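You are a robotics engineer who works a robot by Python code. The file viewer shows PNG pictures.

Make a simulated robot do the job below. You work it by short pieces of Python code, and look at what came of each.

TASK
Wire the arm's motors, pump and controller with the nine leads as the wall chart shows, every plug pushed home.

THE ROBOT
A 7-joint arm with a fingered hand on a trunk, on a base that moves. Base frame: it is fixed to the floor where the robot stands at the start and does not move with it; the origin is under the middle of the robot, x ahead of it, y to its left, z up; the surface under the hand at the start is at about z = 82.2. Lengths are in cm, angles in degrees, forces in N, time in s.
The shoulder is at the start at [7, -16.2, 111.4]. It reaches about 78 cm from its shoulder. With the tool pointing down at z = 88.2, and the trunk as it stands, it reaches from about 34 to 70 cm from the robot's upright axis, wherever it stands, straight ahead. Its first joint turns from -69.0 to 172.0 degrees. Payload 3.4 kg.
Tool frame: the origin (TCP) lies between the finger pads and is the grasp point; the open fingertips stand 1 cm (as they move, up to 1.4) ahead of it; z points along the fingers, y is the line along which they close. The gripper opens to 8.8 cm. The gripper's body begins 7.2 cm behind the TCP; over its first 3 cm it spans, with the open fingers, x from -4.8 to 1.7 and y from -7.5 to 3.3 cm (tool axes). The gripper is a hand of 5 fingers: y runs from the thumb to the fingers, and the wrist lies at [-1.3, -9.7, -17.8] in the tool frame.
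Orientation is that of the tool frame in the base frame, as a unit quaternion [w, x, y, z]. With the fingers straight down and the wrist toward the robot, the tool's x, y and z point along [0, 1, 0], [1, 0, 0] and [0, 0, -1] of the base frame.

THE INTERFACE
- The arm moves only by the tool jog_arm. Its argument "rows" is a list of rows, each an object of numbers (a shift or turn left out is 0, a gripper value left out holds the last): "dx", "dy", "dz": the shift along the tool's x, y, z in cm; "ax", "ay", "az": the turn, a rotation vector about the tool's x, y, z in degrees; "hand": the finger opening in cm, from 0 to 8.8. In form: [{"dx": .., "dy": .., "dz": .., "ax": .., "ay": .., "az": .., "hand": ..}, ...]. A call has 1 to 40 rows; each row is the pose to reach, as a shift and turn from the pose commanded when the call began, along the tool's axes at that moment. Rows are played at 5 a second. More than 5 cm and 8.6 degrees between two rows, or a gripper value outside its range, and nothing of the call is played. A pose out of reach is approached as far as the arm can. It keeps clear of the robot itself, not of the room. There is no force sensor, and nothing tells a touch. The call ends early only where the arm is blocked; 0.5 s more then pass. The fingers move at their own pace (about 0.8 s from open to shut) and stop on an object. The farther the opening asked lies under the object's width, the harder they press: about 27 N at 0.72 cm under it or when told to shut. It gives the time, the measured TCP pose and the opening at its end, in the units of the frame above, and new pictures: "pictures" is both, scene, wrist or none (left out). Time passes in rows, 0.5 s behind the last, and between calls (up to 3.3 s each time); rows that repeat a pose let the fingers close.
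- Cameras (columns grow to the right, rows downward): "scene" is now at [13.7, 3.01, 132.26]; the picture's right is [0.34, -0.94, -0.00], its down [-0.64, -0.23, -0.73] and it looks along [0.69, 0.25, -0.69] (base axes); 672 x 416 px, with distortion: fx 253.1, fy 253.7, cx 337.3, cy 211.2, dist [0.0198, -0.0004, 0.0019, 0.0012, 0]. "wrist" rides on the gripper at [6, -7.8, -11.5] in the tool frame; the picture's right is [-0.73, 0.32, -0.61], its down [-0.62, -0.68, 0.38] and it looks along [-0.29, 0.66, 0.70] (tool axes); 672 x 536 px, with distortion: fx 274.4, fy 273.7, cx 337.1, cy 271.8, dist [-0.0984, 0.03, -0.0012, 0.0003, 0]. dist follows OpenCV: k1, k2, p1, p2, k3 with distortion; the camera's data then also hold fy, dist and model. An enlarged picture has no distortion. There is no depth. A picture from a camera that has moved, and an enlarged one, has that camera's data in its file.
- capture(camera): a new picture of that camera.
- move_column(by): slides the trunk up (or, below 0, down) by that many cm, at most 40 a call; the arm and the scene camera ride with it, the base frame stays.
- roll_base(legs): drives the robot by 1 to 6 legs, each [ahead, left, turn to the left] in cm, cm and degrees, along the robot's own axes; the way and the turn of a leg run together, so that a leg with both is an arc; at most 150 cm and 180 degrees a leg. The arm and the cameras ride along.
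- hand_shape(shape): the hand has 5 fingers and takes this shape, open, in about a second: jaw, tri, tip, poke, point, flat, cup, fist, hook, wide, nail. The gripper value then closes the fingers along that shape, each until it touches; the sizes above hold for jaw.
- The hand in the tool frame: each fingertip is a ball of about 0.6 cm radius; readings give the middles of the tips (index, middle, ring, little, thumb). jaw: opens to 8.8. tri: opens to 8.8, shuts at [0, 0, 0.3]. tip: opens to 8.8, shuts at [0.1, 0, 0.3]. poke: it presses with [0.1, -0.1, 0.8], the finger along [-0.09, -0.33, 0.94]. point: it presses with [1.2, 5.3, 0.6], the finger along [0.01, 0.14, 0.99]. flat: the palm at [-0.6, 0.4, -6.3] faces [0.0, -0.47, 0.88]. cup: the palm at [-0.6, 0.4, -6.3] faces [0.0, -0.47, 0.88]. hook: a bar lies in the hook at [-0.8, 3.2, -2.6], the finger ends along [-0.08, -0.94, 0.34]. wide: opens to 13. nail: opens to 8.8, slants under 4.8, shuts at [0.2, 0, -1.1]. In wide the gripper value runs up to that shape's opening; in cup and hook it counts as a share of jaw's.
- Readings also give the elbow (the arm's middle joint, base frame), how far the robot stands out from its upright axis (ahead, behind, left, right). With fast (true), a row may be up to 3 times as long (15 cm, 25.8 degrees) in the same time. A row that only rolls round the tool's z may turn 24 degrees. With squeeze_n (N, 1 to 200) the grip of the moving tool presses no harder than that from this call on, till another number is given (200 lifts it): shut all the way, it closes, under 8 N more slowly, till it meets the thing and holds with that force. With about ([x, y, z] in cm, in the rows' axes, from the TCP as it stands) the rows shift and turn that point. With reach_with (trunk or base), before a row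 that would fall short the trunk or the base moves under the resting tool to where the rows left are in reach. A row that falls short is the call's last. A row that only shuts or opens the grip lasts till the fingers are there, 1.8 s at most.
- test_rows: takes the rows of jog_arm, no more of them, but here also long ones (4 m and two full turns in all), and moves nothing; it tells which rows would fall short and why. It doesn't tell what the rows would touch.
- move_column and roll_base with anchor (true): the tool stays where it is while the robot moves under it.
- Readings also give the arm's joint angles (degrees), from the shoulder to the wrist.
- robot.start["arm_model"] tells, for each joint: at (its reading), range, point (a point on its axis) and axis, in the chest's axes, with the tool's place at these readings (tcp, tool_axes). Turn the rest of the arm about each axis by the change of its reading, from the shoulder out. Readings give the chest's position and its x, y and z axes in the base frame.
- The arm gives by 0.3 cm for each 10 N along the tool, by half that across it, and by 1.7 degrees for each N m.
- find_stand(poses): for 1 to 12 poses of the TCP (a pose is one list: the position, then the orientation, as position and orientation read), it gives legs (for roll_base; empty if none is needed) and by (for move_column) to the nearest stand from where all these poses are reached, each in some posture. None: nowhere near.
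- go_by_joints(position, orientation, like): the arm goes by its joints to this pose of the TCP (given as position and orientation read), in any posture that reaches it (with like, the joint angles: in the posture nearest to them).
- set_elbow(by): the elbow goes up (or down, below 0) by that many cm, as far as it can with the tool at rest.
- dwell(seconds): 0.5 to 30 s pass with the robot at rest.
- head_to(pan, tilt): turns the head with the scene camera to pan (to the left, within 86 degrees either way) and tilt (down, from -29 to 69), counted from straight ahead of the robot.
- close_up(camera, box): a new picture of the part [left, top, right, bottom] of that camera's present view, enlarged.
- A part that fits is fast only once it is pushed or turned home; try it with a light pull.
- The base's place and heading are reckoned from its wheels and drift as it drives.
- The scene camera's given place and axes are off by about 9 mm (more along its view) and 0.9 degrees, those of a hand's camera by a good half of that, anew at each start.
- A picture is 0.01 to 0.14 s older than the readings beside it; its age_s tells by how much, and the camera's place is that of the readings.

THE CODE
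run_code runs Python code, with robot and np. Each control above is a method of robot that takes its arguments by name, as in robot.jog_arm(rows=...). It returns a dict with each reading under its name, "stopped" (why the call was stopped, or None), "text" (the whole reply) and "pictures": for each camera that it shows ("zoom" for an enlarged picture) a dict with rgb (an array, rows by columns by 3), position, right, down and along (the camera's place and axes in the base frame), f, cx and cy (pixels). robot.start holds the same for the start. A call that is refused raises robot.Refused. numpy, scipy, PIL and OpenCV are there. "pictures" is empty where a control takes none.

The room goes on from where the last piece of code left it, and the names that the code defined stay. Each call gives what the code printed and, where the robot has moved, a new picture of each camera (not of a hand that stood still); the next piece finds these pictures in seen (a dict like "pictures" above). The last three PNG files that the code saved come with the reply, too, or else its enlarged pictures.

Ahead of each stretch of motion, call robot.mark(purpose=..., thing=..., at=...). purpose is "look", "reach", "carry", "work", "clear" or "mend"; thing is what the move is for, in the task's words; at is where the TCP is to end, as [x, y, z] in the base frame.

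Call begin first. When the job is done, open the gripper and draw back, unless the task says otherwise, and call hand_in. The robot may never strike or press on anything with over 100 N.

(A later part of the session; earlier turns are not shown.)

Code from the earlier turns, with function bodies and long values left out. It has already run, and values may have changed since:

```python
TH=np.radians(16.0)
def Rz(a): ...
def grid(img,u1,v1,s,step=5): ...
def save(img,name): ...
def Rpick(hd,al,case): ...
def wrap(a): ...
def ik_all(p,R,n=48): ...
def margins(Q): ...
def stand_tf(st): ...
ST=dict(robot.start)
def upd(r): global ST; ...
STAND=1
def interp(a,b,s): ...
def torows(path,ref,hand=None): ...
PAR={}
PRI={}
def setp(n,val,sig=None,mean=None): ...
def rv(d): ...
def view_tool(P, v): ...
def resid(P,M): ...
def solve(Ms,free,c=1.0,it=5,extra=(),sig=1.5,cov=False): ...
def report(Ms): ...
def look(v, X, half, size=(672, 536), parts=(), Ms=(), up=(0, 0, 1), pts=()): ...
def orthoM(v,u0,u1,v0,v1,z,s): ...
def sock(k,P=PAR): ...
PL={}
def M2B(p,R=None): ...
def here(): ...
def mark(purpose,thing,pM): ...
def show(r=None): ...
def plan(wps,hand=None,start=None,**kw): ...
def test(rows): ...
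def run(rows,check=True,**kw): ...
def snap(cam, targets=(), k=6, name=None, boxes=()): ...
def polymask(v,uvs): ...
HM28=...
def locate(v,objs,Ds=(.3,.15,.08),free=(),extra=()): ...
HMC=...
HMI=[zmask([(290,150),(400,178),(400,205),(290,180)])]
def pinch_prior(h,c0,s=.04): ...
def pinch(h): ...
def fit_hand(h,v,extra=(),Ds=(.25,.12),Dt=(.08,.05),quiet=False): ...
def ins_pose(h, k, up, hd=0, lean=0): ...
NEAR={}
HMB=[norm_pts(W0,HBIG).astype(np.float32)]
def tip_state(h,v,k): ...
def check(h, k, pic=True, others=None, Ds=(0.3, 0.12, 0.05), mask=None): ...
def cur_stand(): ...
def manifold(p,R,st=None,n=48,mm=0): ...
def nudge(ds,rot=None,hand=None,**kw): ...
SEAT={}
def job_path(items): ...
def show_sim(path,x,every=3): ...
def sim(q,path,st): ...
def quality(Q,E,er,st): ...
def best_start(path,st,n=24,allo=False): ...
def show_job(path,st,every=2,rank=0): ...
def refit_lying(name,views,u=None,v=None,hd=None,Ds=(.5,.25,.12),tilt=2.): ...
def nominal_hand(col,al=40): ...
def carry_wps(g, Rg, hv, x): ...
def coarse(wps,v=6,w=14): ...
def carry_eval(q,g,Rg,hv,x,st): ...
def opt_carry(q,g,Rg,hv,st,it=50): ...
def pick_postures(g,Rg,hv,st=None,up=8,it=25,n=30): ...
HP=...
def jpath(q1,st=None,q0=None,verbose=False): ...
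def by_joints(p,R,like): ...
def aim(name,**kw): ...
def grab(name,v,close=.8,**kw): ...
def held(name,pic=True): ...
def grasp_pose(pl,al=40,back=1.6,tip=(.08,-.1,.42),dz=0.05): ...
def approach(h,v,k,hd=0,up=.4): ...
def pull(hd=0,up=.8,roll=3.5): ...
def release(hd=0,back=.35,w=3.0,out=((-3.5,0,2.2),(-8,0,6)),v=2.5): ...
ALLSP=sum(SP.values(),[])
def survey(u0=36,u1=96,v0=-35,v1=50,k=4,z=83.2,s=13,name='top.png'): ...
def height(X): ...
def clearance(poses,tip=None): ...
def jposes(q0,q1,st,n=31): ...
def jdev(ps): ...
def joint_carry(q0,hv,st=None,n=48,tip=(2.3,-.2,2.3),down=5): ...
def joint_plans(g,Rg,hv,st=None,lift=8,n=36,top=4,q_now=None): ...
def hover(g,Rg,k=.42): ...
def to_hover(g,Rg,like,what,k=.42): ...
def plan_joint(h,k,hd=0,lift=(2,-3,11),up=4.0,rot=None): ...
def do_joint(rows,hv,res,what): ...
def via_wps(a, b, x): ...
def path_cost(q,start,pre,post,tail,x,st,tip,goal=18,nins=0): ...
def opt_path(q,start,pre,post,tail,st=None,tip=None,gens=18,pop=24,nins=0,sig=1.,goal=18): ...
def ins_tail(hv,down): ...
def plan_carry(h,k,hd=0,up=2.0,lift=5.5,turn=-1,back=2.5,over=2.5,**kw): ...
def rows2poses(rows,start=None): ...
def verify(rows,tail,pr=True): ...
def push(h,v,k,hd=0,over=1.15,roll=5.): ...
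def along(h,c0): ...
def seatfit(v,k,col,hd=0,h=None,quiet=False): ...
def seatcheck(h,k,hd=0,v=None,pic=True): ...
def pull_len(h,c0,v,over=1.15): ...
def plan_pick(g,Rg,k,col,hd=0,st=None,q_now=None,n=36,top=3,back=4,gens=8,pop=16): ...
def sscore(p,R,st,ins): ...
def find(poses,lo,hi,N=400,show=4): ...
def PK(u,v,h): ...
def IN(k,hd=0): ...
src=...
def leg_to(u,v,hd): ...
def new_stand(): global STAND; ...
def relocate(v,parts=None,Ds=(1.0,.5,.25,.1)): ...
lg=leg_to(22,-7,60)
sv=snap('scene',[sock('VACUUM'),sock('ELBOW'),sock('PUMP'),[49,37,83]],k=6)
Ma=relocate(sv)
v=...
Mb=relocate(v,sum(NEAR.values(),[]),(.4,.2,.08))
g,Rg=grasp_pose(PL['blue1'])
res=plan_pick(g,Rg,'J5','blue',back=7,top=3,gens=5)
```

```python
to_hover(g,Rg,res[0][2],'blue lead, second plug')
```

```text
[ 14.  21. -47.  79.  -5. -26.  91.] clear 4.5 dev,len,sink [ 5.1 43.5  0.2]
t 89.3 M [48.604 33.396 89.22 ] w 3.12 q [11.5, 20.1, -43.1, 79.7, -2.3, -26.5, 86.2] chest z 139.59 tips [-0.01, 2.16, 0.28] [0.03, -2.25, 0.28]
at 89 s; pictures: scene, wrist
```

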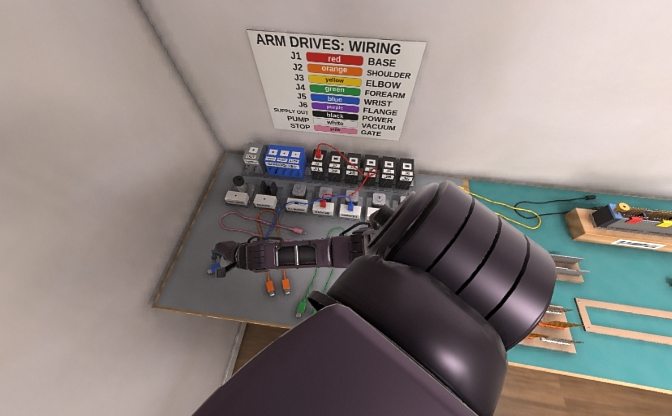

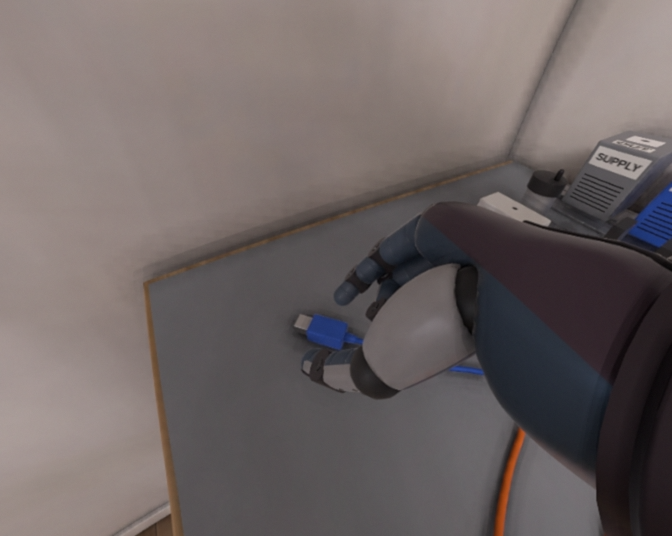

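```python
def pick(name,what,**kw):
    p0=PL[name].local()[0].copy();v=aim(name,Ds=(.4,.2,.08))
    assert np.linalg.norm(PL[name].local()[0]-p0)<.6
    mark('reach',what,grasp_pose(PL[name],**kw)[0]);return grab(name,v,**kw)
g,Rg=pick('blue1','blue lead, second plug')
```

```text
blue1 at [48.851 37.841 82.905] heading 131.3 pitch 0.2 roll 0.0 n 63 med 0.11 in 1.00
t 92.6 M [50.377 36.411 83.24 ] w 1.67 q [20.0, 10.2, -42.9, 48.7, -2.8, -8.2, 84.0] chest z 139.59 tips [0.16, 1.3, 0.23] [0.06, -1.15, 0.15]
at 93 s; pictures: scene, wrist, a.png
```

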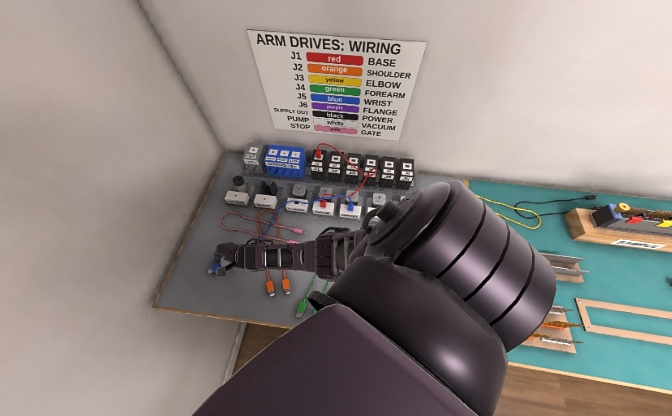

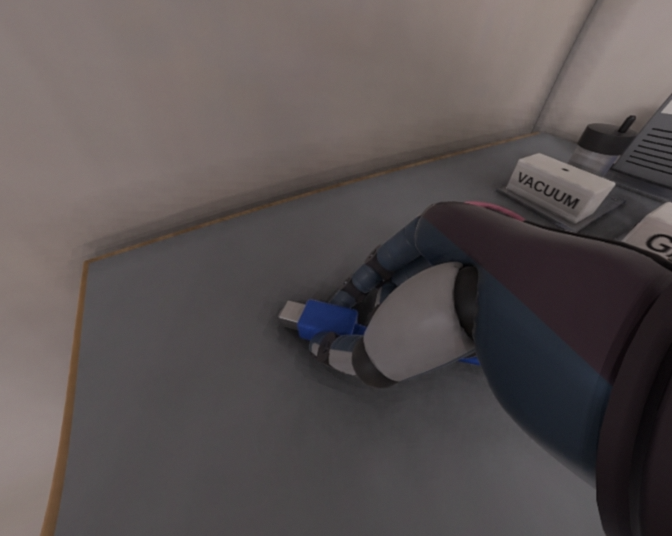

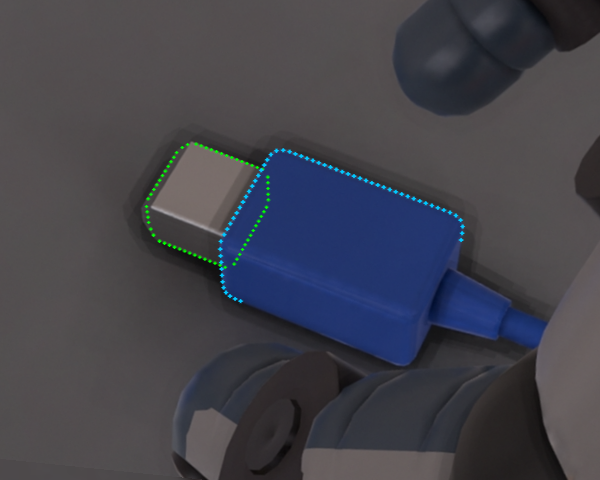

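```python
H,v=held('blue1')
rows,hv=plan_carry(H,'J5',back=7,gens=10,pop=20);ok=verify(rows,ins_tail(hv,4.4),False)
```

```text
in hand: pinch [ 0.072 -0.039  0.271] tip [ 2.217 -0.124  2.145] axis [ 0.753 -0.03   0.658] alpha 41.1 wide [-0.027 -1.    -0.014] sd [0.011 0.016 0.024 0.892 0.583 0.633]
w38_ n 58 med 0.13 in 1.00 vn [0. 0. 0. 0. 0. 0.]
margin 21 clear 4.3 x [0.  0.  0.3 0.  0.  0.  0.  0.  0.  0.3 0.  0.  0.  0. ] 
end [ -12.   68.  -47.   55. -109.  -34.  139.] 25 every row is in reach
[[50.0, 36.0, 89.0], [61.0, 20.0, 94.0], [72.0, 4.0, 97.0], [83.0, -12.0, 99.0], [90.0, -12.0, 96.0]]
end [-19.  79. -46.  69. -95. -36. 131.] margin 26.0 max step 6.0
every row is in reach
at 93 s; pictures: scene, wrist, a.png
```

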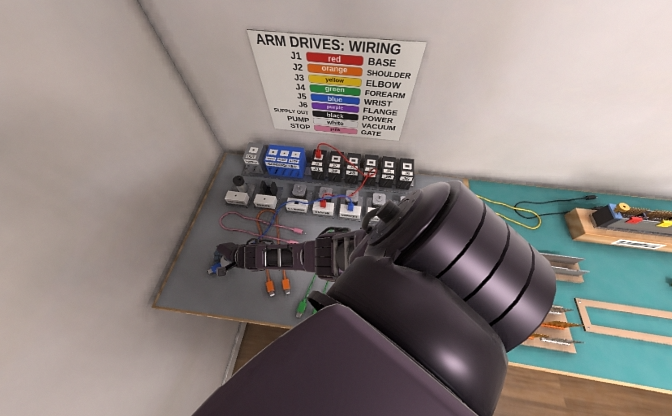

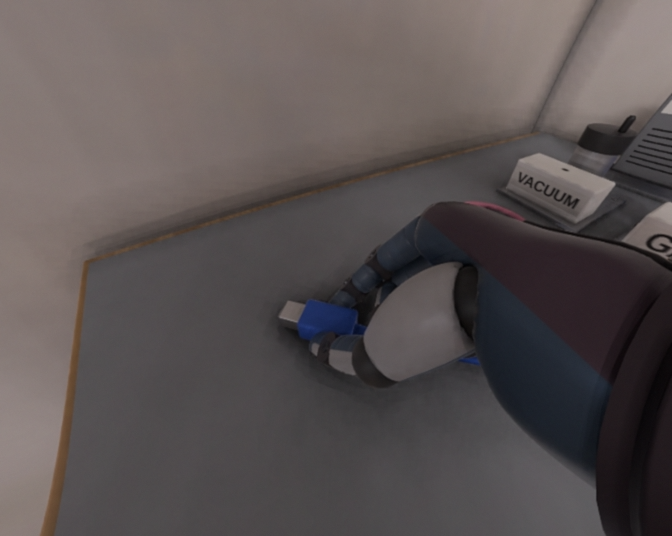

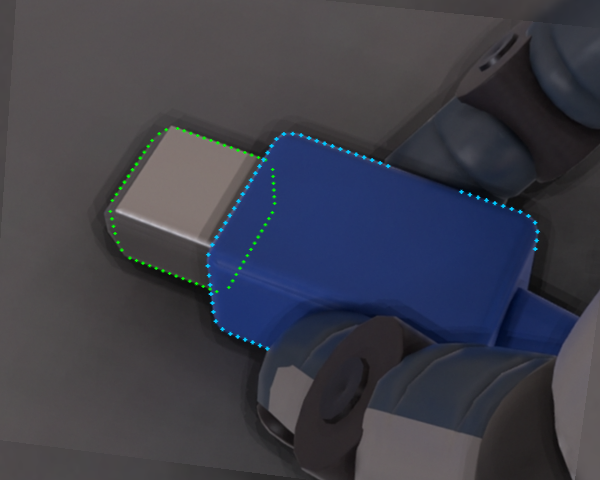

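```python
def route(h,k,vias,hd=0,up=2.,lift=5.5,turn=-1,pr=True):
    # vias: (u,v,z,share of the turn)
    hv=ins_pose(h,k,up,hd,lean=turn);t,R=here()
    wps=([(t+[0,0,lift],R)] if lift else [])+[(np.array(x[:3],float),interp((t,R),hv,x[3])[1]) for x in vias]+[hv]
    rows=plan(wps,v=3.2,w=7);ps=rows2poses(rows);c=clearance(ps,(2.3,-.2,2.3));print(len(rows),'clear',c[4:-3].min().round(1))
    return rows,hv,verify(rows,ins_tail(hv,up+2.4),pr)
rows,hv,ok=route(H,'J5',[(57,14,92,.35),(64,-8,95,.7),(82,-11,98.5,1)])
if ok:
    mark('carry','blue lead, plug for J5',hv[0]);run(rows,check=False)
```

```text
26 clear 4.5
   [ 19.  12. -44.  54.  -2. -12.  84.]
   [ 12.  27. -45.  84.  -1. -30.  83.]
   [  2.  40. -44. 102.  -7. -37.  80.]
   [-10.  53. -41. 113. -17. -39.  81.]
   [-28.  64. -34. 119. -35. -40.  88.]
   [-47.  76. -29. 118. -56. -47. 101.]
   [-54.  86. -28. 109. -64. -54. 108.]
   [-52.  88. -26.  95. -70. -50. 110.]
   [-33.  76. -26.  71. -99. -32. 129.]
   [-68.  86.  -9.  93. -74. -49. 110.]
end [ -31.   75.  -27.   69. -102.  -31.  132.] margin -2.0 max step 6.0
every row is in reach
t 99.1 M [ 89.617 -11.324  96.54 ] w 1.48 q [-29.3, 76.8, -30.8, 69.9, -98.3, -31.9, 129.9] chest z 139.85 tips [0.09, 1.19, 0.33] [0.15, -1.26, 0.19]
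at 99 s; pictures: scene, wrist
```

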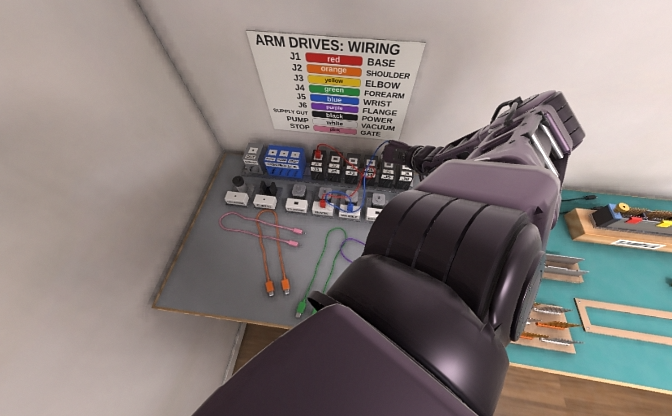

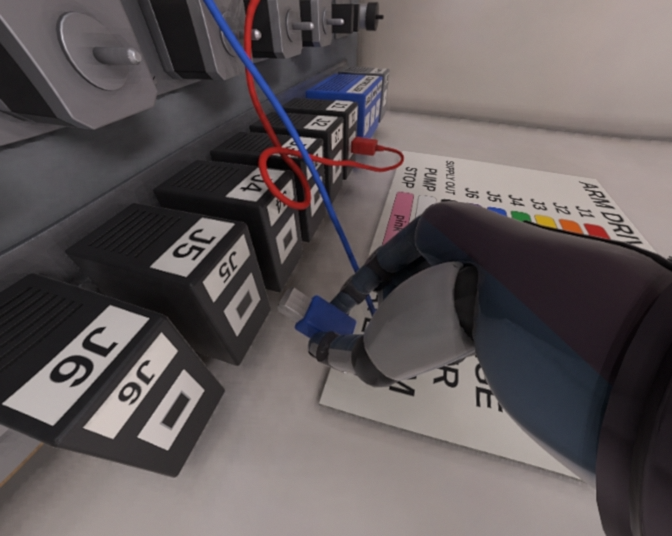

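```python
sv=snap('scene',[sock('WRIST')+[0,2,2],sock('J4')],k=6)
locate(sv,ALLSP,(.5,.2,.1))
save(look(sv,sock('WRIST')+[5,2,2],14,(1000,900)),'b.png')
t,R=here();v=snap('wrist',[t+R@np.array([.8,0,1.1])],boxes=[[150,0,420,220]])
save(look(v,t+R@np.array([.8,0,1.1]),5,(700,600)),'a.png')
```

```text
s39_ n 1079 med 0.14 in 0.92 vn [ 0.038  0.036 -0.057 -0.01  -0.033 -0.011]
at 99 s; pictures: b.png, a.png
```

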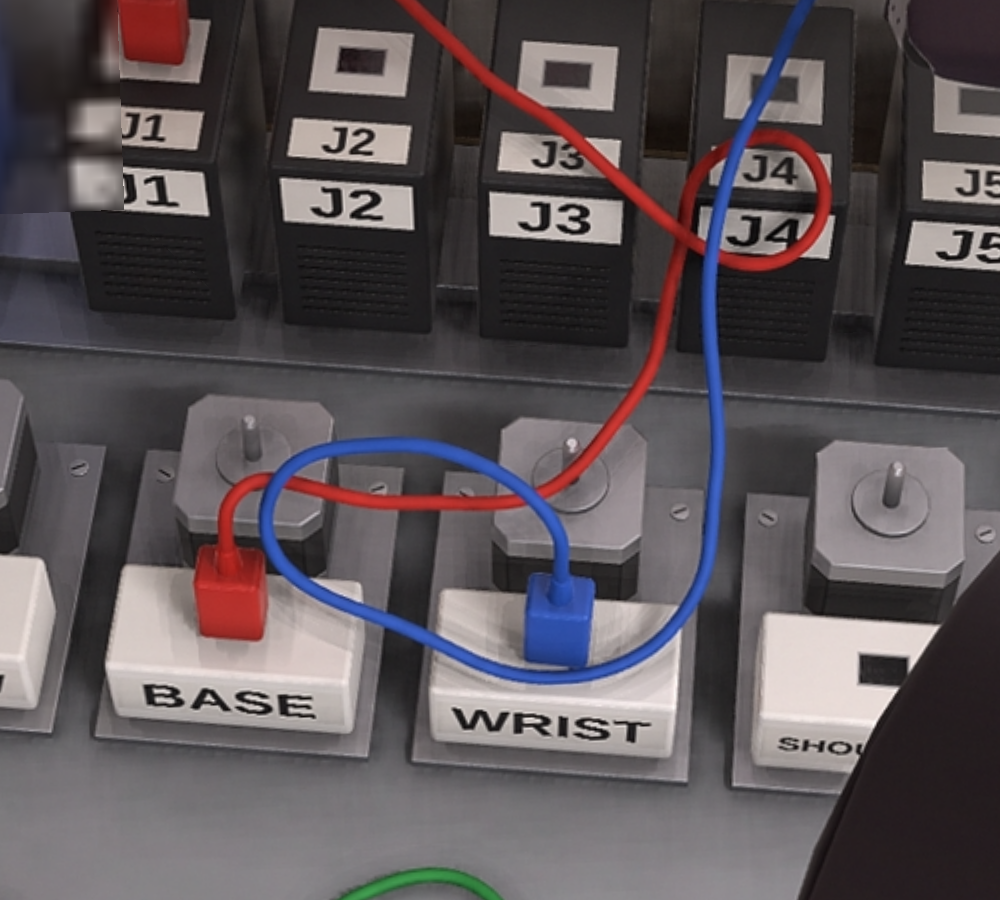

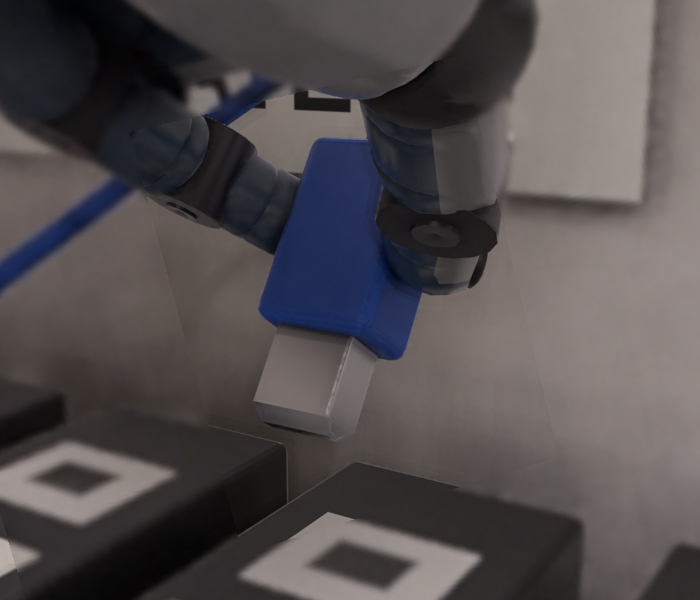

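```python
src=r'''
def refind(h,v,angles=(0,-10,-20,-30,-40,10,20)):
    c0=pinch(h);p,R=h.local();best=None
    for a in angles:
        h.R0=rv([0,-a,0])@R;PAR[h.pn][:]=np.r_[c0+h.R0[:,0]*1.6,0,0,0];PRI[h.pn]=(PAR[h.pn].copy(),np.array([.4,.3,.4,4,8,4]))
        try: Mh=fit_hand(h,v,extra=[pinch_prior(h,c0,.15)],Ds=(.3,.15,.08),Dt=(),quiet=True)
        except Exception: continue
        n=(abs(resid(PAR,Mh[0]))<1.2).sum() if Mh else 0
        if best is None or n>best[0]: best=(n,h.R0.copy(),PAR[h.pn].copy())
        if n>50: break
    h.R0=best[1];PAR[h.pn][:]=best[2];PRI[h.pn]=(best[2].copy(),np.array([.3,.3,.3,3,8,3]));print('points',best[0])
'''
exec(src);open('hand.py','a').write(src)
v['mask']=HMC+HMI+HMB;refind(H,v,(-30,-20,-40))
v=check(H,'J5');print(ST['fingertips'])
```

```text
points 48
in hand: pinch [ 0.064 -0.083  0.472] tip [ 2.899 -0.21   0.732] axis [ 0.995 -0.044  0.091] alpha 5.2 wide [-0.044 -0.999 -0.006] sd [0.007 0.016 0.025 1.314 0.689 0.569]
w41_ n 91 med 0.19 in 0.97 vn [0. 0. 0. 0. 0. 0.]
w41_ n 447 med 0.32 in 0.97 vn [ 0.036 -0.083 -0.038  0.02  -0.034  0.057]
tip - J5 [-1.415  0.116  2.605] lean (tip towards u,v) deg [-32.8  -0.9] twist 1.0
[[0.09, 1.19, 0.33], [-0.68, -0.15, -4.91], [-2.07, -0.32, -5.53], [-3.2, -0.49, -5.93], [0.15, -1.26, 0.19]]
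at 99 s; pictures: a.png
```

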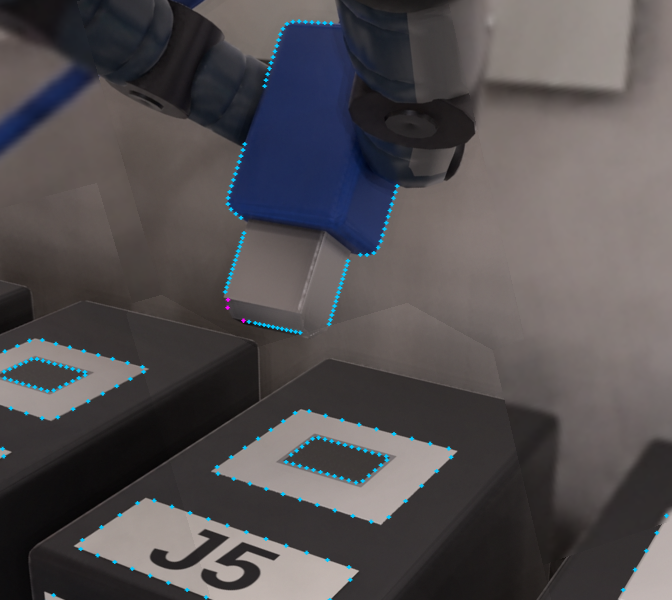

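```python
src=r'''
def tilt_pose(h,k,theta,uc,z,hd=0):
    # plug's top leaning by theta away from the hand, tip centre at (uc, z) from the socket
    p,R=ins_pose(h,k,z,hd,lean=theta);return p+Rz(np.radians(hd))@np.array([uc,0,0]),R
def stand_up(h,v,k,theta,alpha=38,hd=0,d0=.25,d1=.62,n=6):
    Z=Rz(np.radians(hd));c=pinch(h);L=1.6+PAR[h.dn][3];p0,R0=tilt_pose(h,k,theta,-.1,-d0,hd)
    be0=np.degrees(np.arccos(-R0[2,2]));ps=[tilt_pose(h,k,theta,-.05,.1,hd),(p0,R0)]
    for s in np.arange(1,n+1)/n:
        th=np.radians(theta*(1-s));R=rv(Z@np.array([0,1.,0])*(be0-(90-alpha))*s)@R0
        pin=sock(k)+Z@np.array([-.1*(1-s)+L*np.sin(th),0,-d0-(d1-d0)*s+L*np.cos(th)]);ps.append((pin-R@c,R))
    return torows(ps,view_tool(PAR,v)),ps
'''
exec(src);open('hand.py','a').write(src)
tg=tilt_pose(H,'J5',23,0,.6);print(np.degrees(np.arccos(-tg[1][2,2])),tg[0],tg[0]+tg[1]@HP[3:6].T.mean(1),(tg[1]@HP.T).T[:,2].min()+tg[0][2])
mark('mend','blue lead, plug for J5',tg[0])
run(plan([tg],start=view_tool(PAR,v),v=1.2,w=4))
```

```text
61.76156595230082 [ 90.525 -11.621  94.734] [ 77.791 -20.076  93.465] 92.53905820898808
t 100.6 M [ 90.505 -11.635  94.62 ] w 1.55 q [-22.2, 65.5, -30.3, 60.1, -103.1, -37.7, 119.8] chest z 139.85 tips [0.13, 1.16, 0.29] [0.15, -1.26, 0.19]
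at 101 s; pictures: scene, wrist
```

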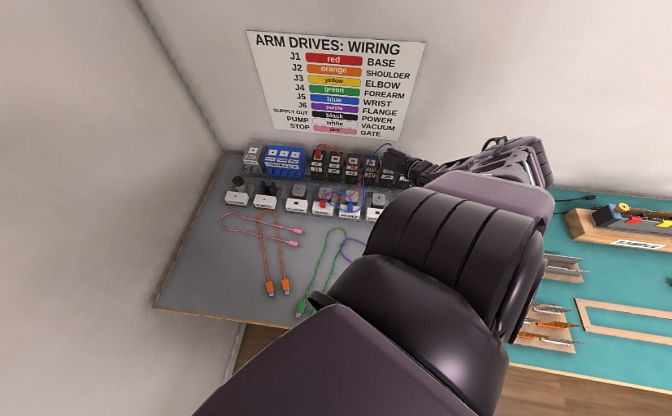

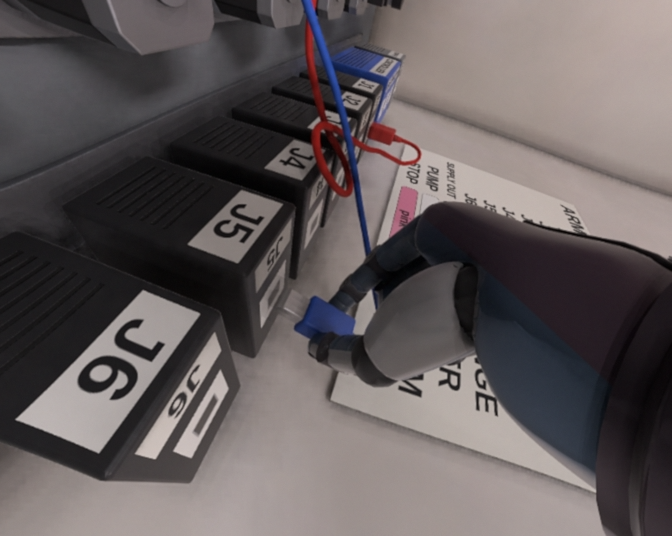

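```python
v=check(H,'J5')
rows,ps=stand_up(H,v,'J5',23)
for p,R in ps: print((p-sock('J5')).round(2),np.degrees(np.arccos(-R[2,2])).round(1))
print(test(rows))
```

```text
in hand: pinch [ 0.15  -0.146  0.426] tip [ 2.975 -0.354  0.744] axis [ 0.991 -0.073  0.112] alpha 6.4 wide [-0.078 -0.996  0.038] sd [0.011 0.026 0.04  1.401 1.069 0.808]
w42_ n 75 med 0.18 in 0.88 vn [0. 0. 0. 0. 0. 0.]
w42_ n 329 med 0.36 in 0.93 vn [ 0.039  0.005  0.018 -0.029  0.015 -0.047]
tip - J5 [ 0.027 -0.106  0.464] lean (tip towards u,v) deg [-21.4  -1.7] twist 3.4
[0.78 0.15 3.07] 60.6
[0.73 0.15 2.72] 60.6
[0.57 0.15 2.73] 59.2
[0.42 0.15 2.74] 57.7
[0.26 0.15 2.73] 56.3
[0.1  0.15 2.7 ] 54.9
[-0.07  0.15  2.67] 53.4
[-0.23  0.15  2.62] 52.0
every row is in reach
at 101 s; pictures: scene, wrist, a.png
```

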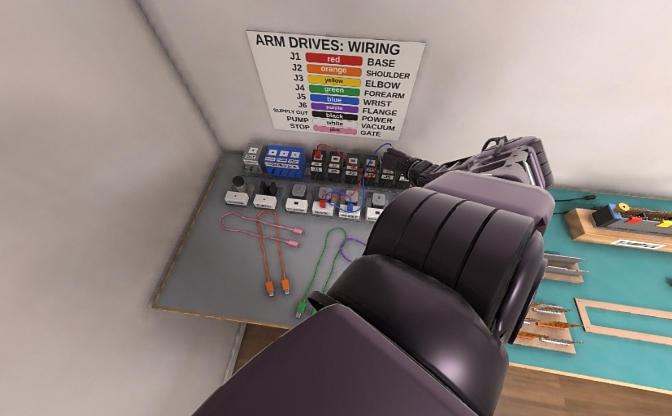

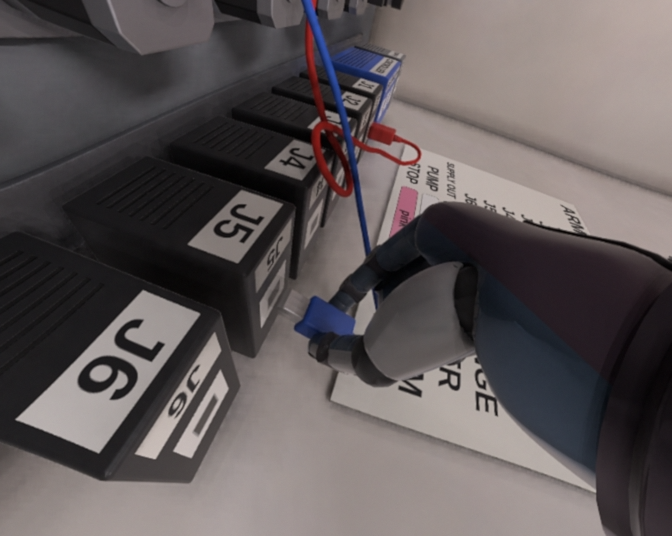

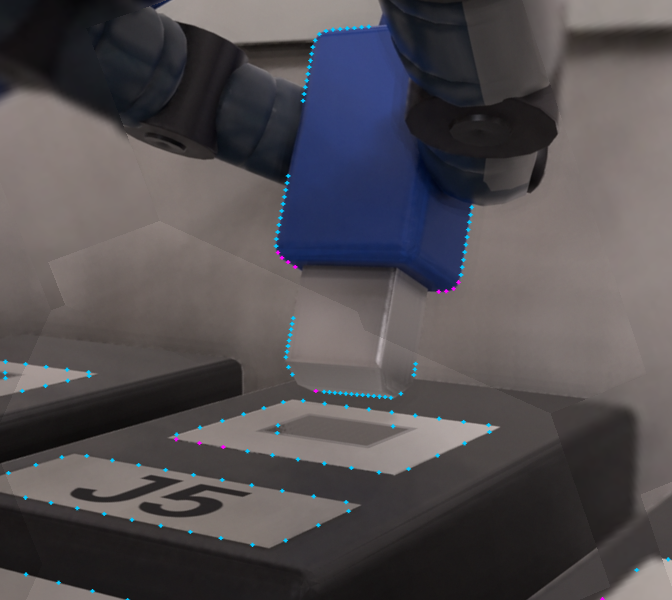

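```python
PRI[H.pn]=(PAR[H.pn].copy(),np.array([.3,.3,.3,3,8,3]))
Mh=fit_hand(H,v,extra=[pinch_prior(H,np.array([.064,-.083,.472]),.05)],Ds=(.2,.1,.05),Dt=());tip_state(H,v,'J5')
save(look(v,sock('J5')+[0,0,1.9],2.8,(800,800),Ms=Mh,parts=[H.tip,NEAR['J5'][0]]),'a.png')
```

```text
in hand: pinch [ 0.102 -0.104  0.479] tip [ 2.928 -0.338  0.767] axis [ 0.991 -0.082  0.101] alpha 5.8 wide [-0.083 -0.996  0.008] sd [0.012 0.026 0.04  1.286 0.993 0.769]
w42_ n 47 med 0.14 in 1.00 vn [ 0.039  0.005  0.018 -0.029  0.015 -0.047]
tip - J5 [ 0.07  -0.091  0.494] lean (tip towards u,v) deg [-21.9  -2.2] twist 2.1
at 101 s; pictures: a.png
```

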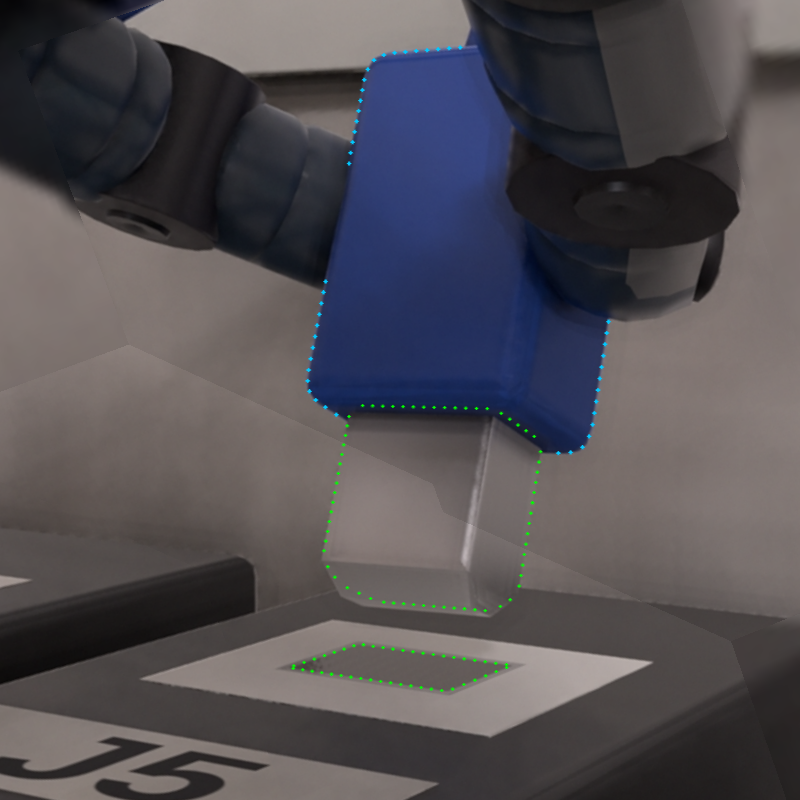

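```python
rows,ps=stand_up(H,v,'J5',22,d0=.22)
mark('mend','blue lead, plug into J5',ps[-1][0])
run(rows)
```

```text
t 102.7 M [ 89.425 -11.715  93.86 ] w 1.49 q [-24.1, 69.1, -31.4, 64.0, -100.5, -32.7, 127.1] chest z 139.85 tips [-0.02, 1.19, 0.29] [0.09, -1.22, 0.11]
at 103 s; pictures: scene, wrist
```

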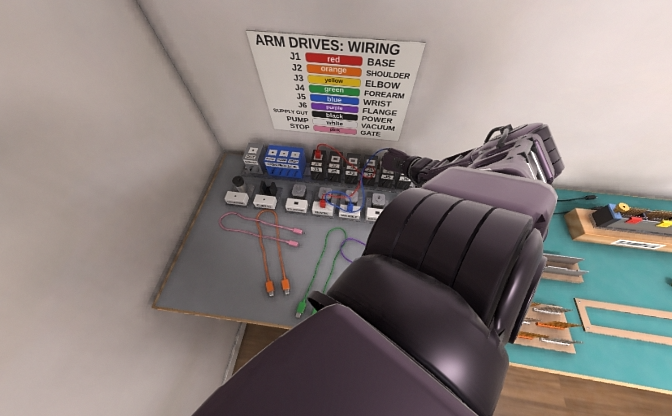

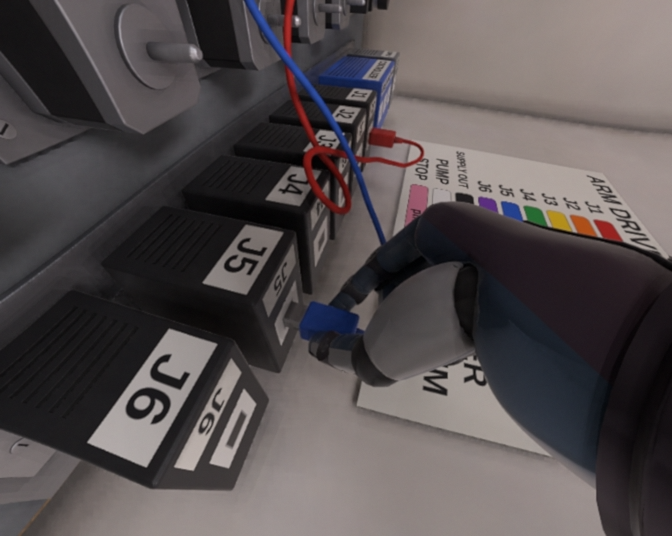

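```python
v=seatcheck(H,'J5');print(pinch(H),H.local()[1][:,0],ST['gripper_width'])
```

```text
w43_ n 328 med 0.37 in 0.97 vn [ 0.045 -0.055  0.052  0.     0.064  0.045]
J5: gap 0.969 off [ 0.032 -0.057] lean [-1.5  2.6] points 53
[-0.119 -0.067  0.366] [ 0.808 -0.017  0.589] 1.49
at 103 s; pictures: a.png
```

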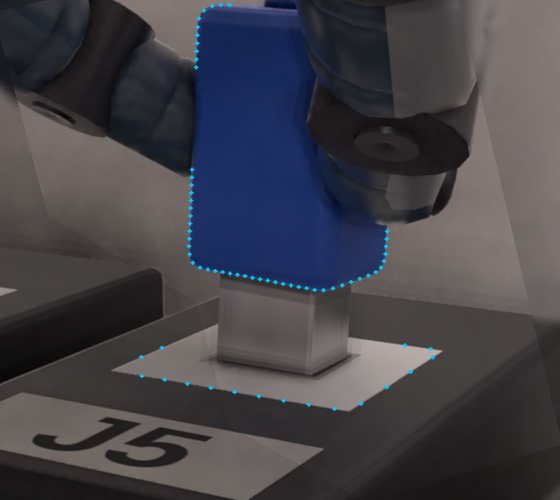

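```python
c0=pinch(H)+H.local()[1][:,0]*.12
mark('work','blue lead, plug into J5',here()[0]-[0,0,1.1])
nudge([[0,.05,0],[0,.1,-.3],[0,.1,-.65],[0,.1,-1.0],[0,.1,-1.4],[0,.1,-1.8]],rot=[3.5,0,0],hand=0.0)
```

```text
t 104.3 M [ 89.29  -11.611  92.67 ] w 1.28 q [-17.9, 64.9, -36.0, 56.0, -108.8, -36.4, 136.2] chest z 139.83 tips [0.12, 1.14, 0.17] [-0.25, -1.05, 0.24]
at 104 s; pictures: scene, wrist
```

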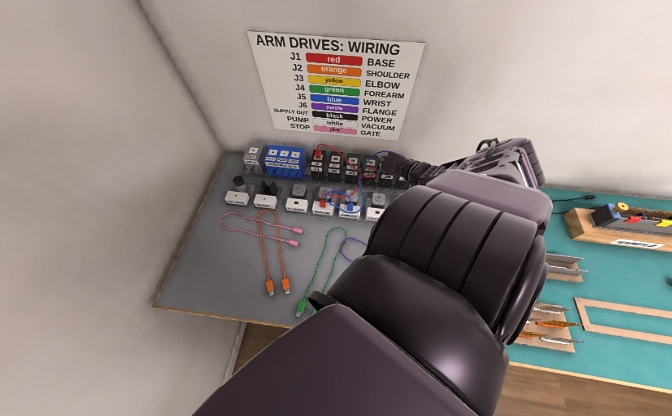

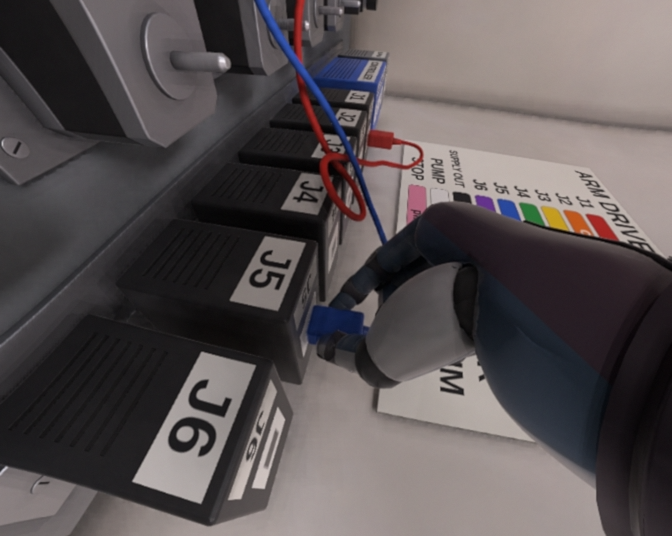

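```python
v=seatcheck(H,'J5');print(along(H,c0),pull_len(H,c0,v))
```

```text
w44_ n 263 med 0.34 in 0.96 vn [-0.022 -0.034 -0.069 -0.07   0.093  0.016]
J5: gap 0.006 off [0.029 0.041] lean [-0.1 -2.3] points 49
-0.45671176804334424 1.163366781036667
at 104 s; pictures: a.png
```

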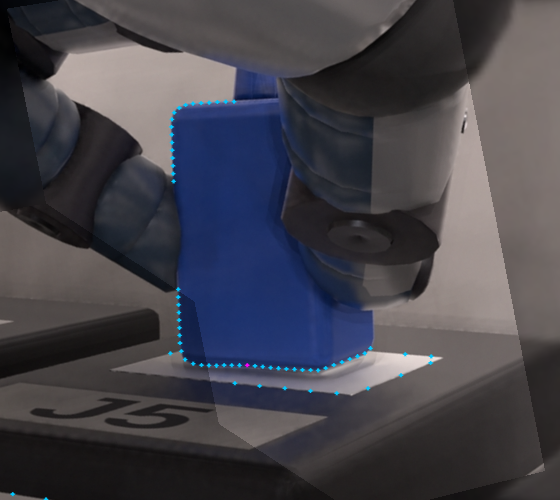

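```python
def level_pull(h,up,roll0=5.5,lev=0,hd=0):
    t,R=here();ax=Rz(np.radians(hd))@np.array([1.,0,0]);sd=Rz(np.radians(hd))@np.array([0,-1.,0])*lev*.03;ps=[]
    if lev: ps+=[(t+sd-[0,0,.1],rv(ax*lev)@R)]*2
    ps+=[(t+sd+[0,0,up*f],rv(ax*(lev-(roll0+lev)*g))@R) for f,g in((.4,.33),(.8,.7),(1,1))]
    return run(torows(ps,(t,R)),check=False)
mark('work','blue lead, light pull at J5',here()[0]+[0,0,.3]);c1=pinch(H)
level_pull(H,1.15,roll0=3.,lev=2.5)
```

```text
t 105.8 M [ 89.436 -11.781  92.91 ] w 1.27 q [-21.7, 67.4, -32.9, 61.7, -102.7, -32.6, 128.6] chest z 139.76 tips [0.12, 1.14, 0.17] [0.25, -1.14, 0.21]
at 106 s; pictures: scene, wrist
```

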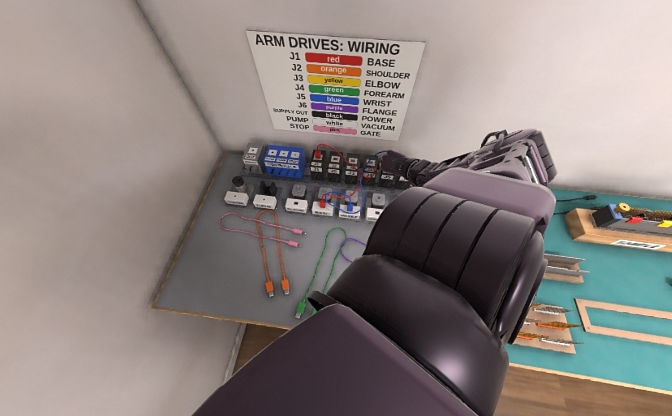

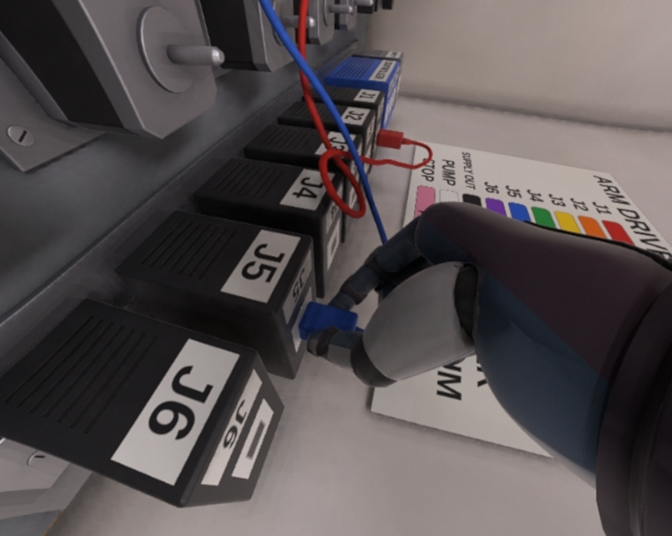

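```python
v=seatcheck(H,'J5');print(along(H,c1))
```

```text
w45_ n 315 med 0.35 in 0.96 vn [ 0.017  0.037  0.02   0.028  0.048 -0.059]
J5: gap -0.004 off [ 0.002 -0.002] lean [-0.3  1.3] points 53
0.3715363720792529
at 106 s; pictures: a.png
```

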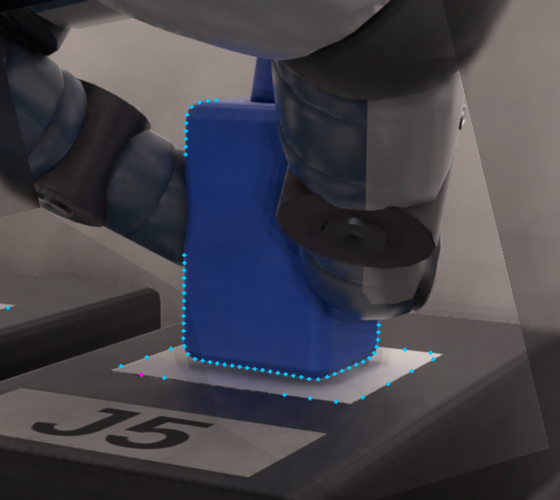

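```python
mark('clear','blue lead, plug in J5',here()[0]+[-6.5,0,5])
release(back=.25,out=((-3,0,2.2),(-6.5,0,5)),v=2)
```

```text
t 108.7 M [ 82.761 -11.635  97.87 ] w 3.26 q [-50.7, 82.9, -23.5, 91.0, -71.8, -49.7, 106.7] chest z 139.79 tips [-0.05, 2.16, 0.31] [0.01, -2.19, 0.19]
at 109 s; pictures: scene, wrist
```

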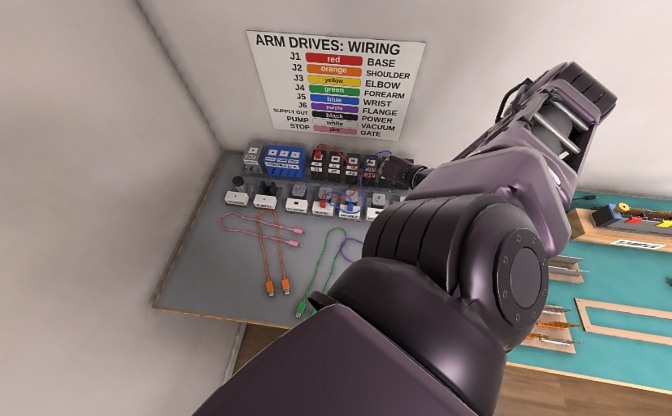

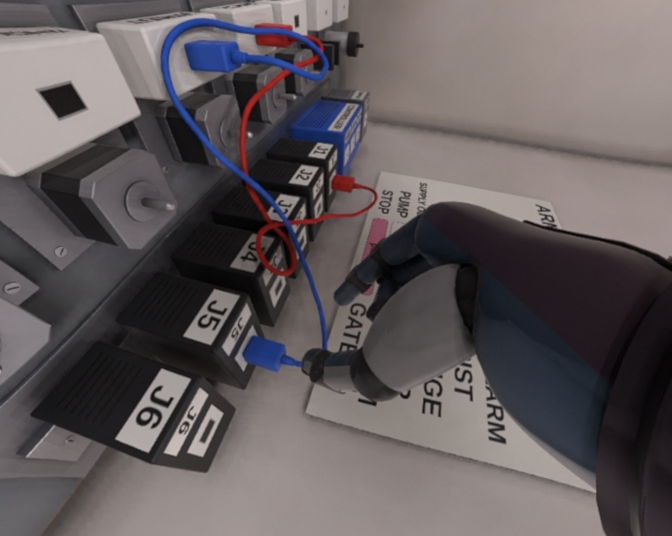

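```python
Rg=Rpick(-115,40,'A');g=np.array([50,-20,83.2])
res=plan_pick(g,Rg,'FLANGE','purple',back=5,top=3,gens=6)
manifold(hover(g,Rg,.8),Rg,n=36,mm=5)
```

```text
cost 28 pick margin 21 [  7.  69. -76.  80. -63.  63.  79.] carry margin 9 [-27.  62. -57.  69.  93.  59. -70.] | transit clear -0.6 dev 8 len 37 sink 4.6
cost 32 pick margin 14 [ -8.  67. -54.  80. -71.  69.  82.] carry margin 8 [-26.  62. -59.  69.  94.  59. -70.] | transit clear -0.3 dev 8 len 37 sink 4.3
cost 34 pick margin 28 [  23.   70. -100.   80.  -53.   57.   75.] carry margin 6 [-24.  63. -62.  69.  96.  61. -70.] | transit clear -1.1 dev 8 len 38 sink 5.3
[  55.   75. -134.   86.  136.  -56. -110.] [ 68. -18. 132.] 13
[  32.   78. -103.   86.  126.  -62. -105.] [ 67. -21. 132.] 19
[   2.   77.  -67.   86.  118.  -68. -101.] [ 65. -23. 130.] 13
[-18.  73. -40.  86. 110. -75. -97.] [ 64. -25. 129.] 6
[ 58.  17. 138.  86.  69.  74.  -4.] [ 61.   5. 123.] 7
[  55.   75. -134.   86.  -44.   56.   70.] [ 68. -18. 132.] 13
[  32.   78. -103.   86.  -54.   62.   75.] [ 67. -21. 132.] 19
[  2.  77. -67.  86. -62.  68.  79.] [ 65. -23. 130.] 13
[-18.  73. -40.  86. -70.  75.  83.] [ 64. -25. 129.] 6
[162. 107. 140.  86. 110. -75. -97.] [ 64. -25. 129.] 6
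[162. 107. 140.  86. -70.  75.  83.] [ 64. -25. 129.] 6
at 109 s; pictures: none, as the robot has not moved
```

```python
st=cur_stand();q0=np.array(ST['joint angles'])
for k in (.8,1.0):
    hp=hover(g,Rg,k);Rs,o=stand_tf(st);Q,E=ik_all(Rs.T@(hp-o),Rs.T@Rg,144)
    for like in ([20,78,-90,86,-57,64,77],[32,78,-103,86,-54,62,75]):
        q=Q[np.abs(Q-like).sum(1).argmin()];ps=jposes(q0,q,st);print(k,hp.round(),q.round(),clearance(ps).min().round(1),np.round(jdev(ps),1))
hp=hover(g,Rg,.7)
(c,m,cl,Q,wps),x=opt_path(q0,here(),[],[(hp,Rg)],[(g+[0,0,2.5],Rg),(g,Rg)],gens=12,pop=20)
print(m,cl,x.round(1),Q[-1].round(),[p.round(0).tolist() for p,R in wps])
```

```text
0.8 [ 57. -21.  94.] [ 24.  78. -94.  86. -56.  63.  76.] 0.1 [ 8.8 35.   7. ]
0.8 [ 57. -21.  94.] [  32.   78. -103.   86.  -54.   62.   75.] -0.1 [ 9.  35.3  7.3]
1.0 [ 58. -21.  96.] [ 18.  82. -83.  88. -57.  68.  77.] 0.0 [ 8.9 33.4  8. ]
1.0 [ 58. -21.  96.] [ 29.  82. -97.  88. -55.  67.  76.] -0.2 [ 9.2 33.8  8.3]
15.130026078390436 4.713629074534026 [-0.3  0.9 -0.3 -1.7 -1.6 -0.8 -0.1 -0.4  2.6 -1.   0.7 -1.  -0.6 -0. ] [   5.   58.  -76.   69.  115.  -60. -103.] [[72.0, -9.0, 94.0], [62.0, -2.0, 88.0], [56.0, -21.0, 93.0]]
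at 109 s; pictures: none, as the robot has not moved
```

```python
t,R=here();hp=hover(g,Rg,.8);Q,E=ik_all(Rs.T@(hp-o),Rs.T@Rg,144)
for like in ([24,78,-94,86,-56,63,76],[24,78,-94,86,124,-63,-104]):
    q=Q[np.abs(Q-like).sum(1).argmin()]
    for d,f in (([0,0,0],0),([-3,0,8],.2),([-6,0,8],.35),([-10,-2,6],.45),([-12,-2,5],.55)):
        a=(t+d,interp((t,R),(hp,Rg),f)[1]);Qs,Es,er=sim(q0,coarse([(t,R),a]) if f else [a],st);ps=jposes(Qs[-1],q,st)
        print(q.round(),d,f,Qs[-1].round(),margins(Qs).min().round(),clearance(ps).min().round(1),np.round(jdev(ps),1))
```

```text
[ 24.  78. -94.  86. -56.  63.  76.] [0, 0, 0] 0 [-49.  82. -23.  91. -73. -48. 106.] 17.0 -0.2 [ 8.9 35.1  7.2]
[ 24.  78. -94.  86. -56.  63.  76.] [-3, 0, 8] 0.2 [-58. 124. -49. 107. -71. -63. 136.] 3.0 3.5 [13.9 43.6  1.3]
[ 24.  78. -94.  86. -56.  63.  76.] [-6, 0, 8] 0.35 [-58. 130. -51. 106. -87. -56. 149.] 4.0 3.6 [16.8 47.7  0.7]
[ 24.  78. -94.  86. -56.  63.  76.] [-10, -2, 6] 0.45 [-63. 130. -49. 106. -97. -53. 153.] 3.0 3.3 [17.5 46.9  0.6]
[ 24.  78. -94.  86. -56.  63.  76.] [-12, -2, 5] 0.55 [ -68.  133.  -46.  103. -107.  -51.  163.] -2.0 3.5 [19.7 51.7  0.5]
[  24.   78.  -94.   86.  124.  -63. -104.] [0, 0, 0] 0 [-49.  82. -23.  91. -73. -48. 106.] 17.0 0.6 [16.3 48.6  1.3]
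[  24.   78.  -94.   86.  124.  -63. -104.] [-3, 0, 8] 0.2 [-58. 124. -49. 107. -71. -63. 136.] 3.0 4.7 [30.2 81.   0. ]
[  24.   78.  -94.   86.  124.  -63. -104.] [-6, 0, 8] 0.35 [-58. 130. -51. 106. -87. -56. 149.] 4.0 5.0 [31.4 86.3  0. ]
[  24.   78.  -94.   86.  124.  -63. -104.] [-10, -2, 6] 0.45 [-63. 130. -49. 106. -97. -53. 153.] 3.0 4.9 [30.8 87.1  0. ]
[  24.   78.  -94.   86.  124.  -63. -104.] [-12, -2, 5] 0.55 [ -68.  133.  -46.  103. -107.  -51.  163.] -2.0 5.0 [32.3 93.4  0. ]
at 109 s; pictures: none, as the robot has not moved
```

```python
for d in ([0,0,6],[0,0,10],[-4,2,8],[-6,3,10],[-6,3,14]):
    hp=hover(g,Rg,.8)+d;Q,E=ik_all(Rs.T@(hp-o),Rs.T@Rg,144)
    for like in ([0,90,-65,95,-62,68,77],[30,90,-100,95,-50,63,76],[50,90,-125,95,-45,60,72]):
        q=Q[np.abs(Q-like).sum(1).argmin()];ps=jposes(q0,q,st);Qs,Es,er=sim(q,coarse([(hp,Rg),(hover(g,Rg),Rg),(g,Rg)]),st)
        print(hp.round(),q.round(),margins(Qs).min().round(),Qs[-1].round(),clearance(ps).min().round(1),np.round(jdev(ps),1))
```

```text
[ 57. -21. 100.] [ 15.  88. -80.  99. -58.  66.  82.] 18.0 [  9.  58. -83.  68. -60.  58.  75.] 1.5 [ 9.2 34.9  7.9]
[ 57. -21. 100.] [ 15.  88. -80.  99. -58.  66.  82.] 18.0 [  9.  58. -83.  68. -60.  58.  75.] 1.5 [ 9.2 34.9  7.9]
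[ 57. -21. 100.] [  68.   88. -134.   99.  -56.   65.   81.] 10.0 [  34.   54. -129.   68.  -28.   46.   60.] 1.0 [ 9.9 35.7  8.3]
[ 57. -21. 104.] [ -3.  96. -61. 106. -55.  66.  82.] 15.0 [ -2.  56. -64.  68. -72.  64.  79.] 2.0 [ 9.2 35.5  6.1]
[ 57. -21. 104.] [ 35.  95. -96. 106. -59.  70.  84.] 18.0 [  20.   58. -102.   68.  -49.   52.   71.] 2.3 [ 9.4 35.9  6.1]
[ 57. -21. 104.] [  55.   96. -114.  106.  -61.   71.   86.] 19.0 [  29.   56. -119.   68.  -37.   48.   65.] 2.3 [ 9.3 35.9  5.9]
[ 53. -19. 102.] [-27.  91. -38. 111. -62.  61.  91.] 7.0 [-12.  52. -43.  68. -84.  73.  81.] 2.3 [ 9.2 37.9  6.6]
[ 53. -19. 102.] [  84.   91. -147.  111.  -63.   63.   93.] -5.0 [  37.   52. -135.   68.  -22.   45.   56.] 2.2 [10.2 39.   6.8]
[ 53. -19. 102.] [  84.   91. -147.  111.  -63.   63.   93.] -5.0 [  37.   52. -135.   68.  -22.   45.   56.] 2.2 [10.2 39.   6.8]
[ 51. -18. 104.] [ 15.  93. -77. 118. -64.  60.  98.] 21.0 [  8.  58. -81.  68. -62.  58.  76.] 2.8 [10.4 41.1  6. ]
[ 51. -18. 104.] [ 15.  93. -77. 118. -64.  60.  98.] 21.0 [  8.  58. -81.  68. -62.  58.  76.] 2.8 [10.4 41.1  6. ]
[ 51. -18. 104.] [  53.   93. -115.  118.  -66.   62.   99.] 25.0 [  28.   56. -117.   68.  -38.   49.   65.] 3.2 [10.7 41.4  5.9]
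[ 51. -18. 108.] [  5. 100. -66. 125. -60.  60.  97.] 17.0 [  2.  57. -71.  68. -68.  62.  78.] 3.6 [10.7 42.4  4.5]
[ 51. -18. 108.] [ 28.  99. -86. 125. -63.  64. 100.] 20.0 [ 15.  58. -93.  68. -54.  55.  73.] 3.5 [11.  42.7  4.5]
[ 51. -18. 108.] [  53.  100. -108.  125.  -66.   68.  102.] 19.0 [  27.   56. -115.   68.  -39.   49.   66.] 3.5 [11.  42.7  4.3]
at 109 s; pictures: none, as the robot has not moved
```

```python
mark('reach','purple lead, first plug',hp)
by_joints(hp,Rg,[28,99,-86,125,-63,64,100])
```

```text
t 112.0 M [ 50.616 -17.579 107.82 ] w 3.26 q [21.0, 99.9, -80.2, 125.1, -62.1, 62.6, 98.8] chest z 139.75 tips [-0.05, 2.16, 0.31] [0.01, -2.19, 0.19]
at 112 s; pictures: scene, wrist
```

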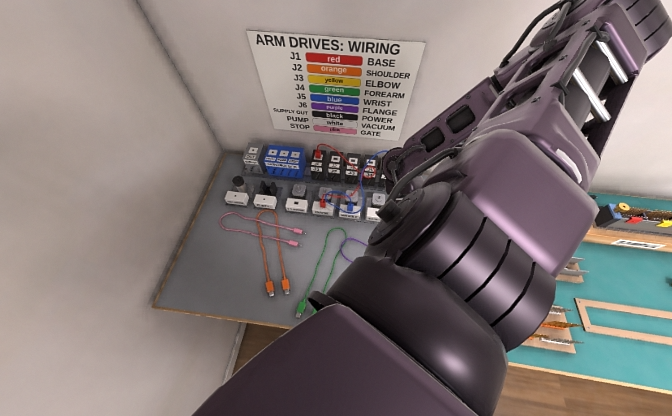

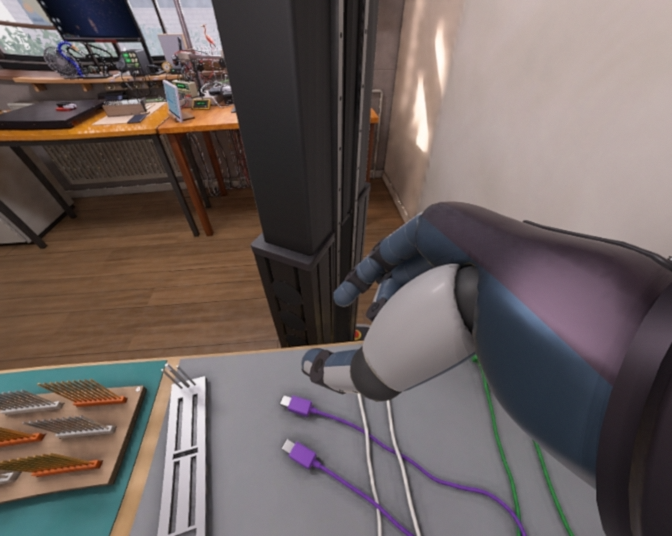

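```python
v=snap('wrist',[[52,-22,83],[46,-22,83],[42,-12,83],[56,-10,83],[48,-32,83]],k=4);v['mask']=[polymask(v,HM28)];WV=v
save(grid(orthoM(v,34,72,-42,10,83.3,18),72,10,18),'top.png')
```

```text
at 112 s; pictures: top.png
```

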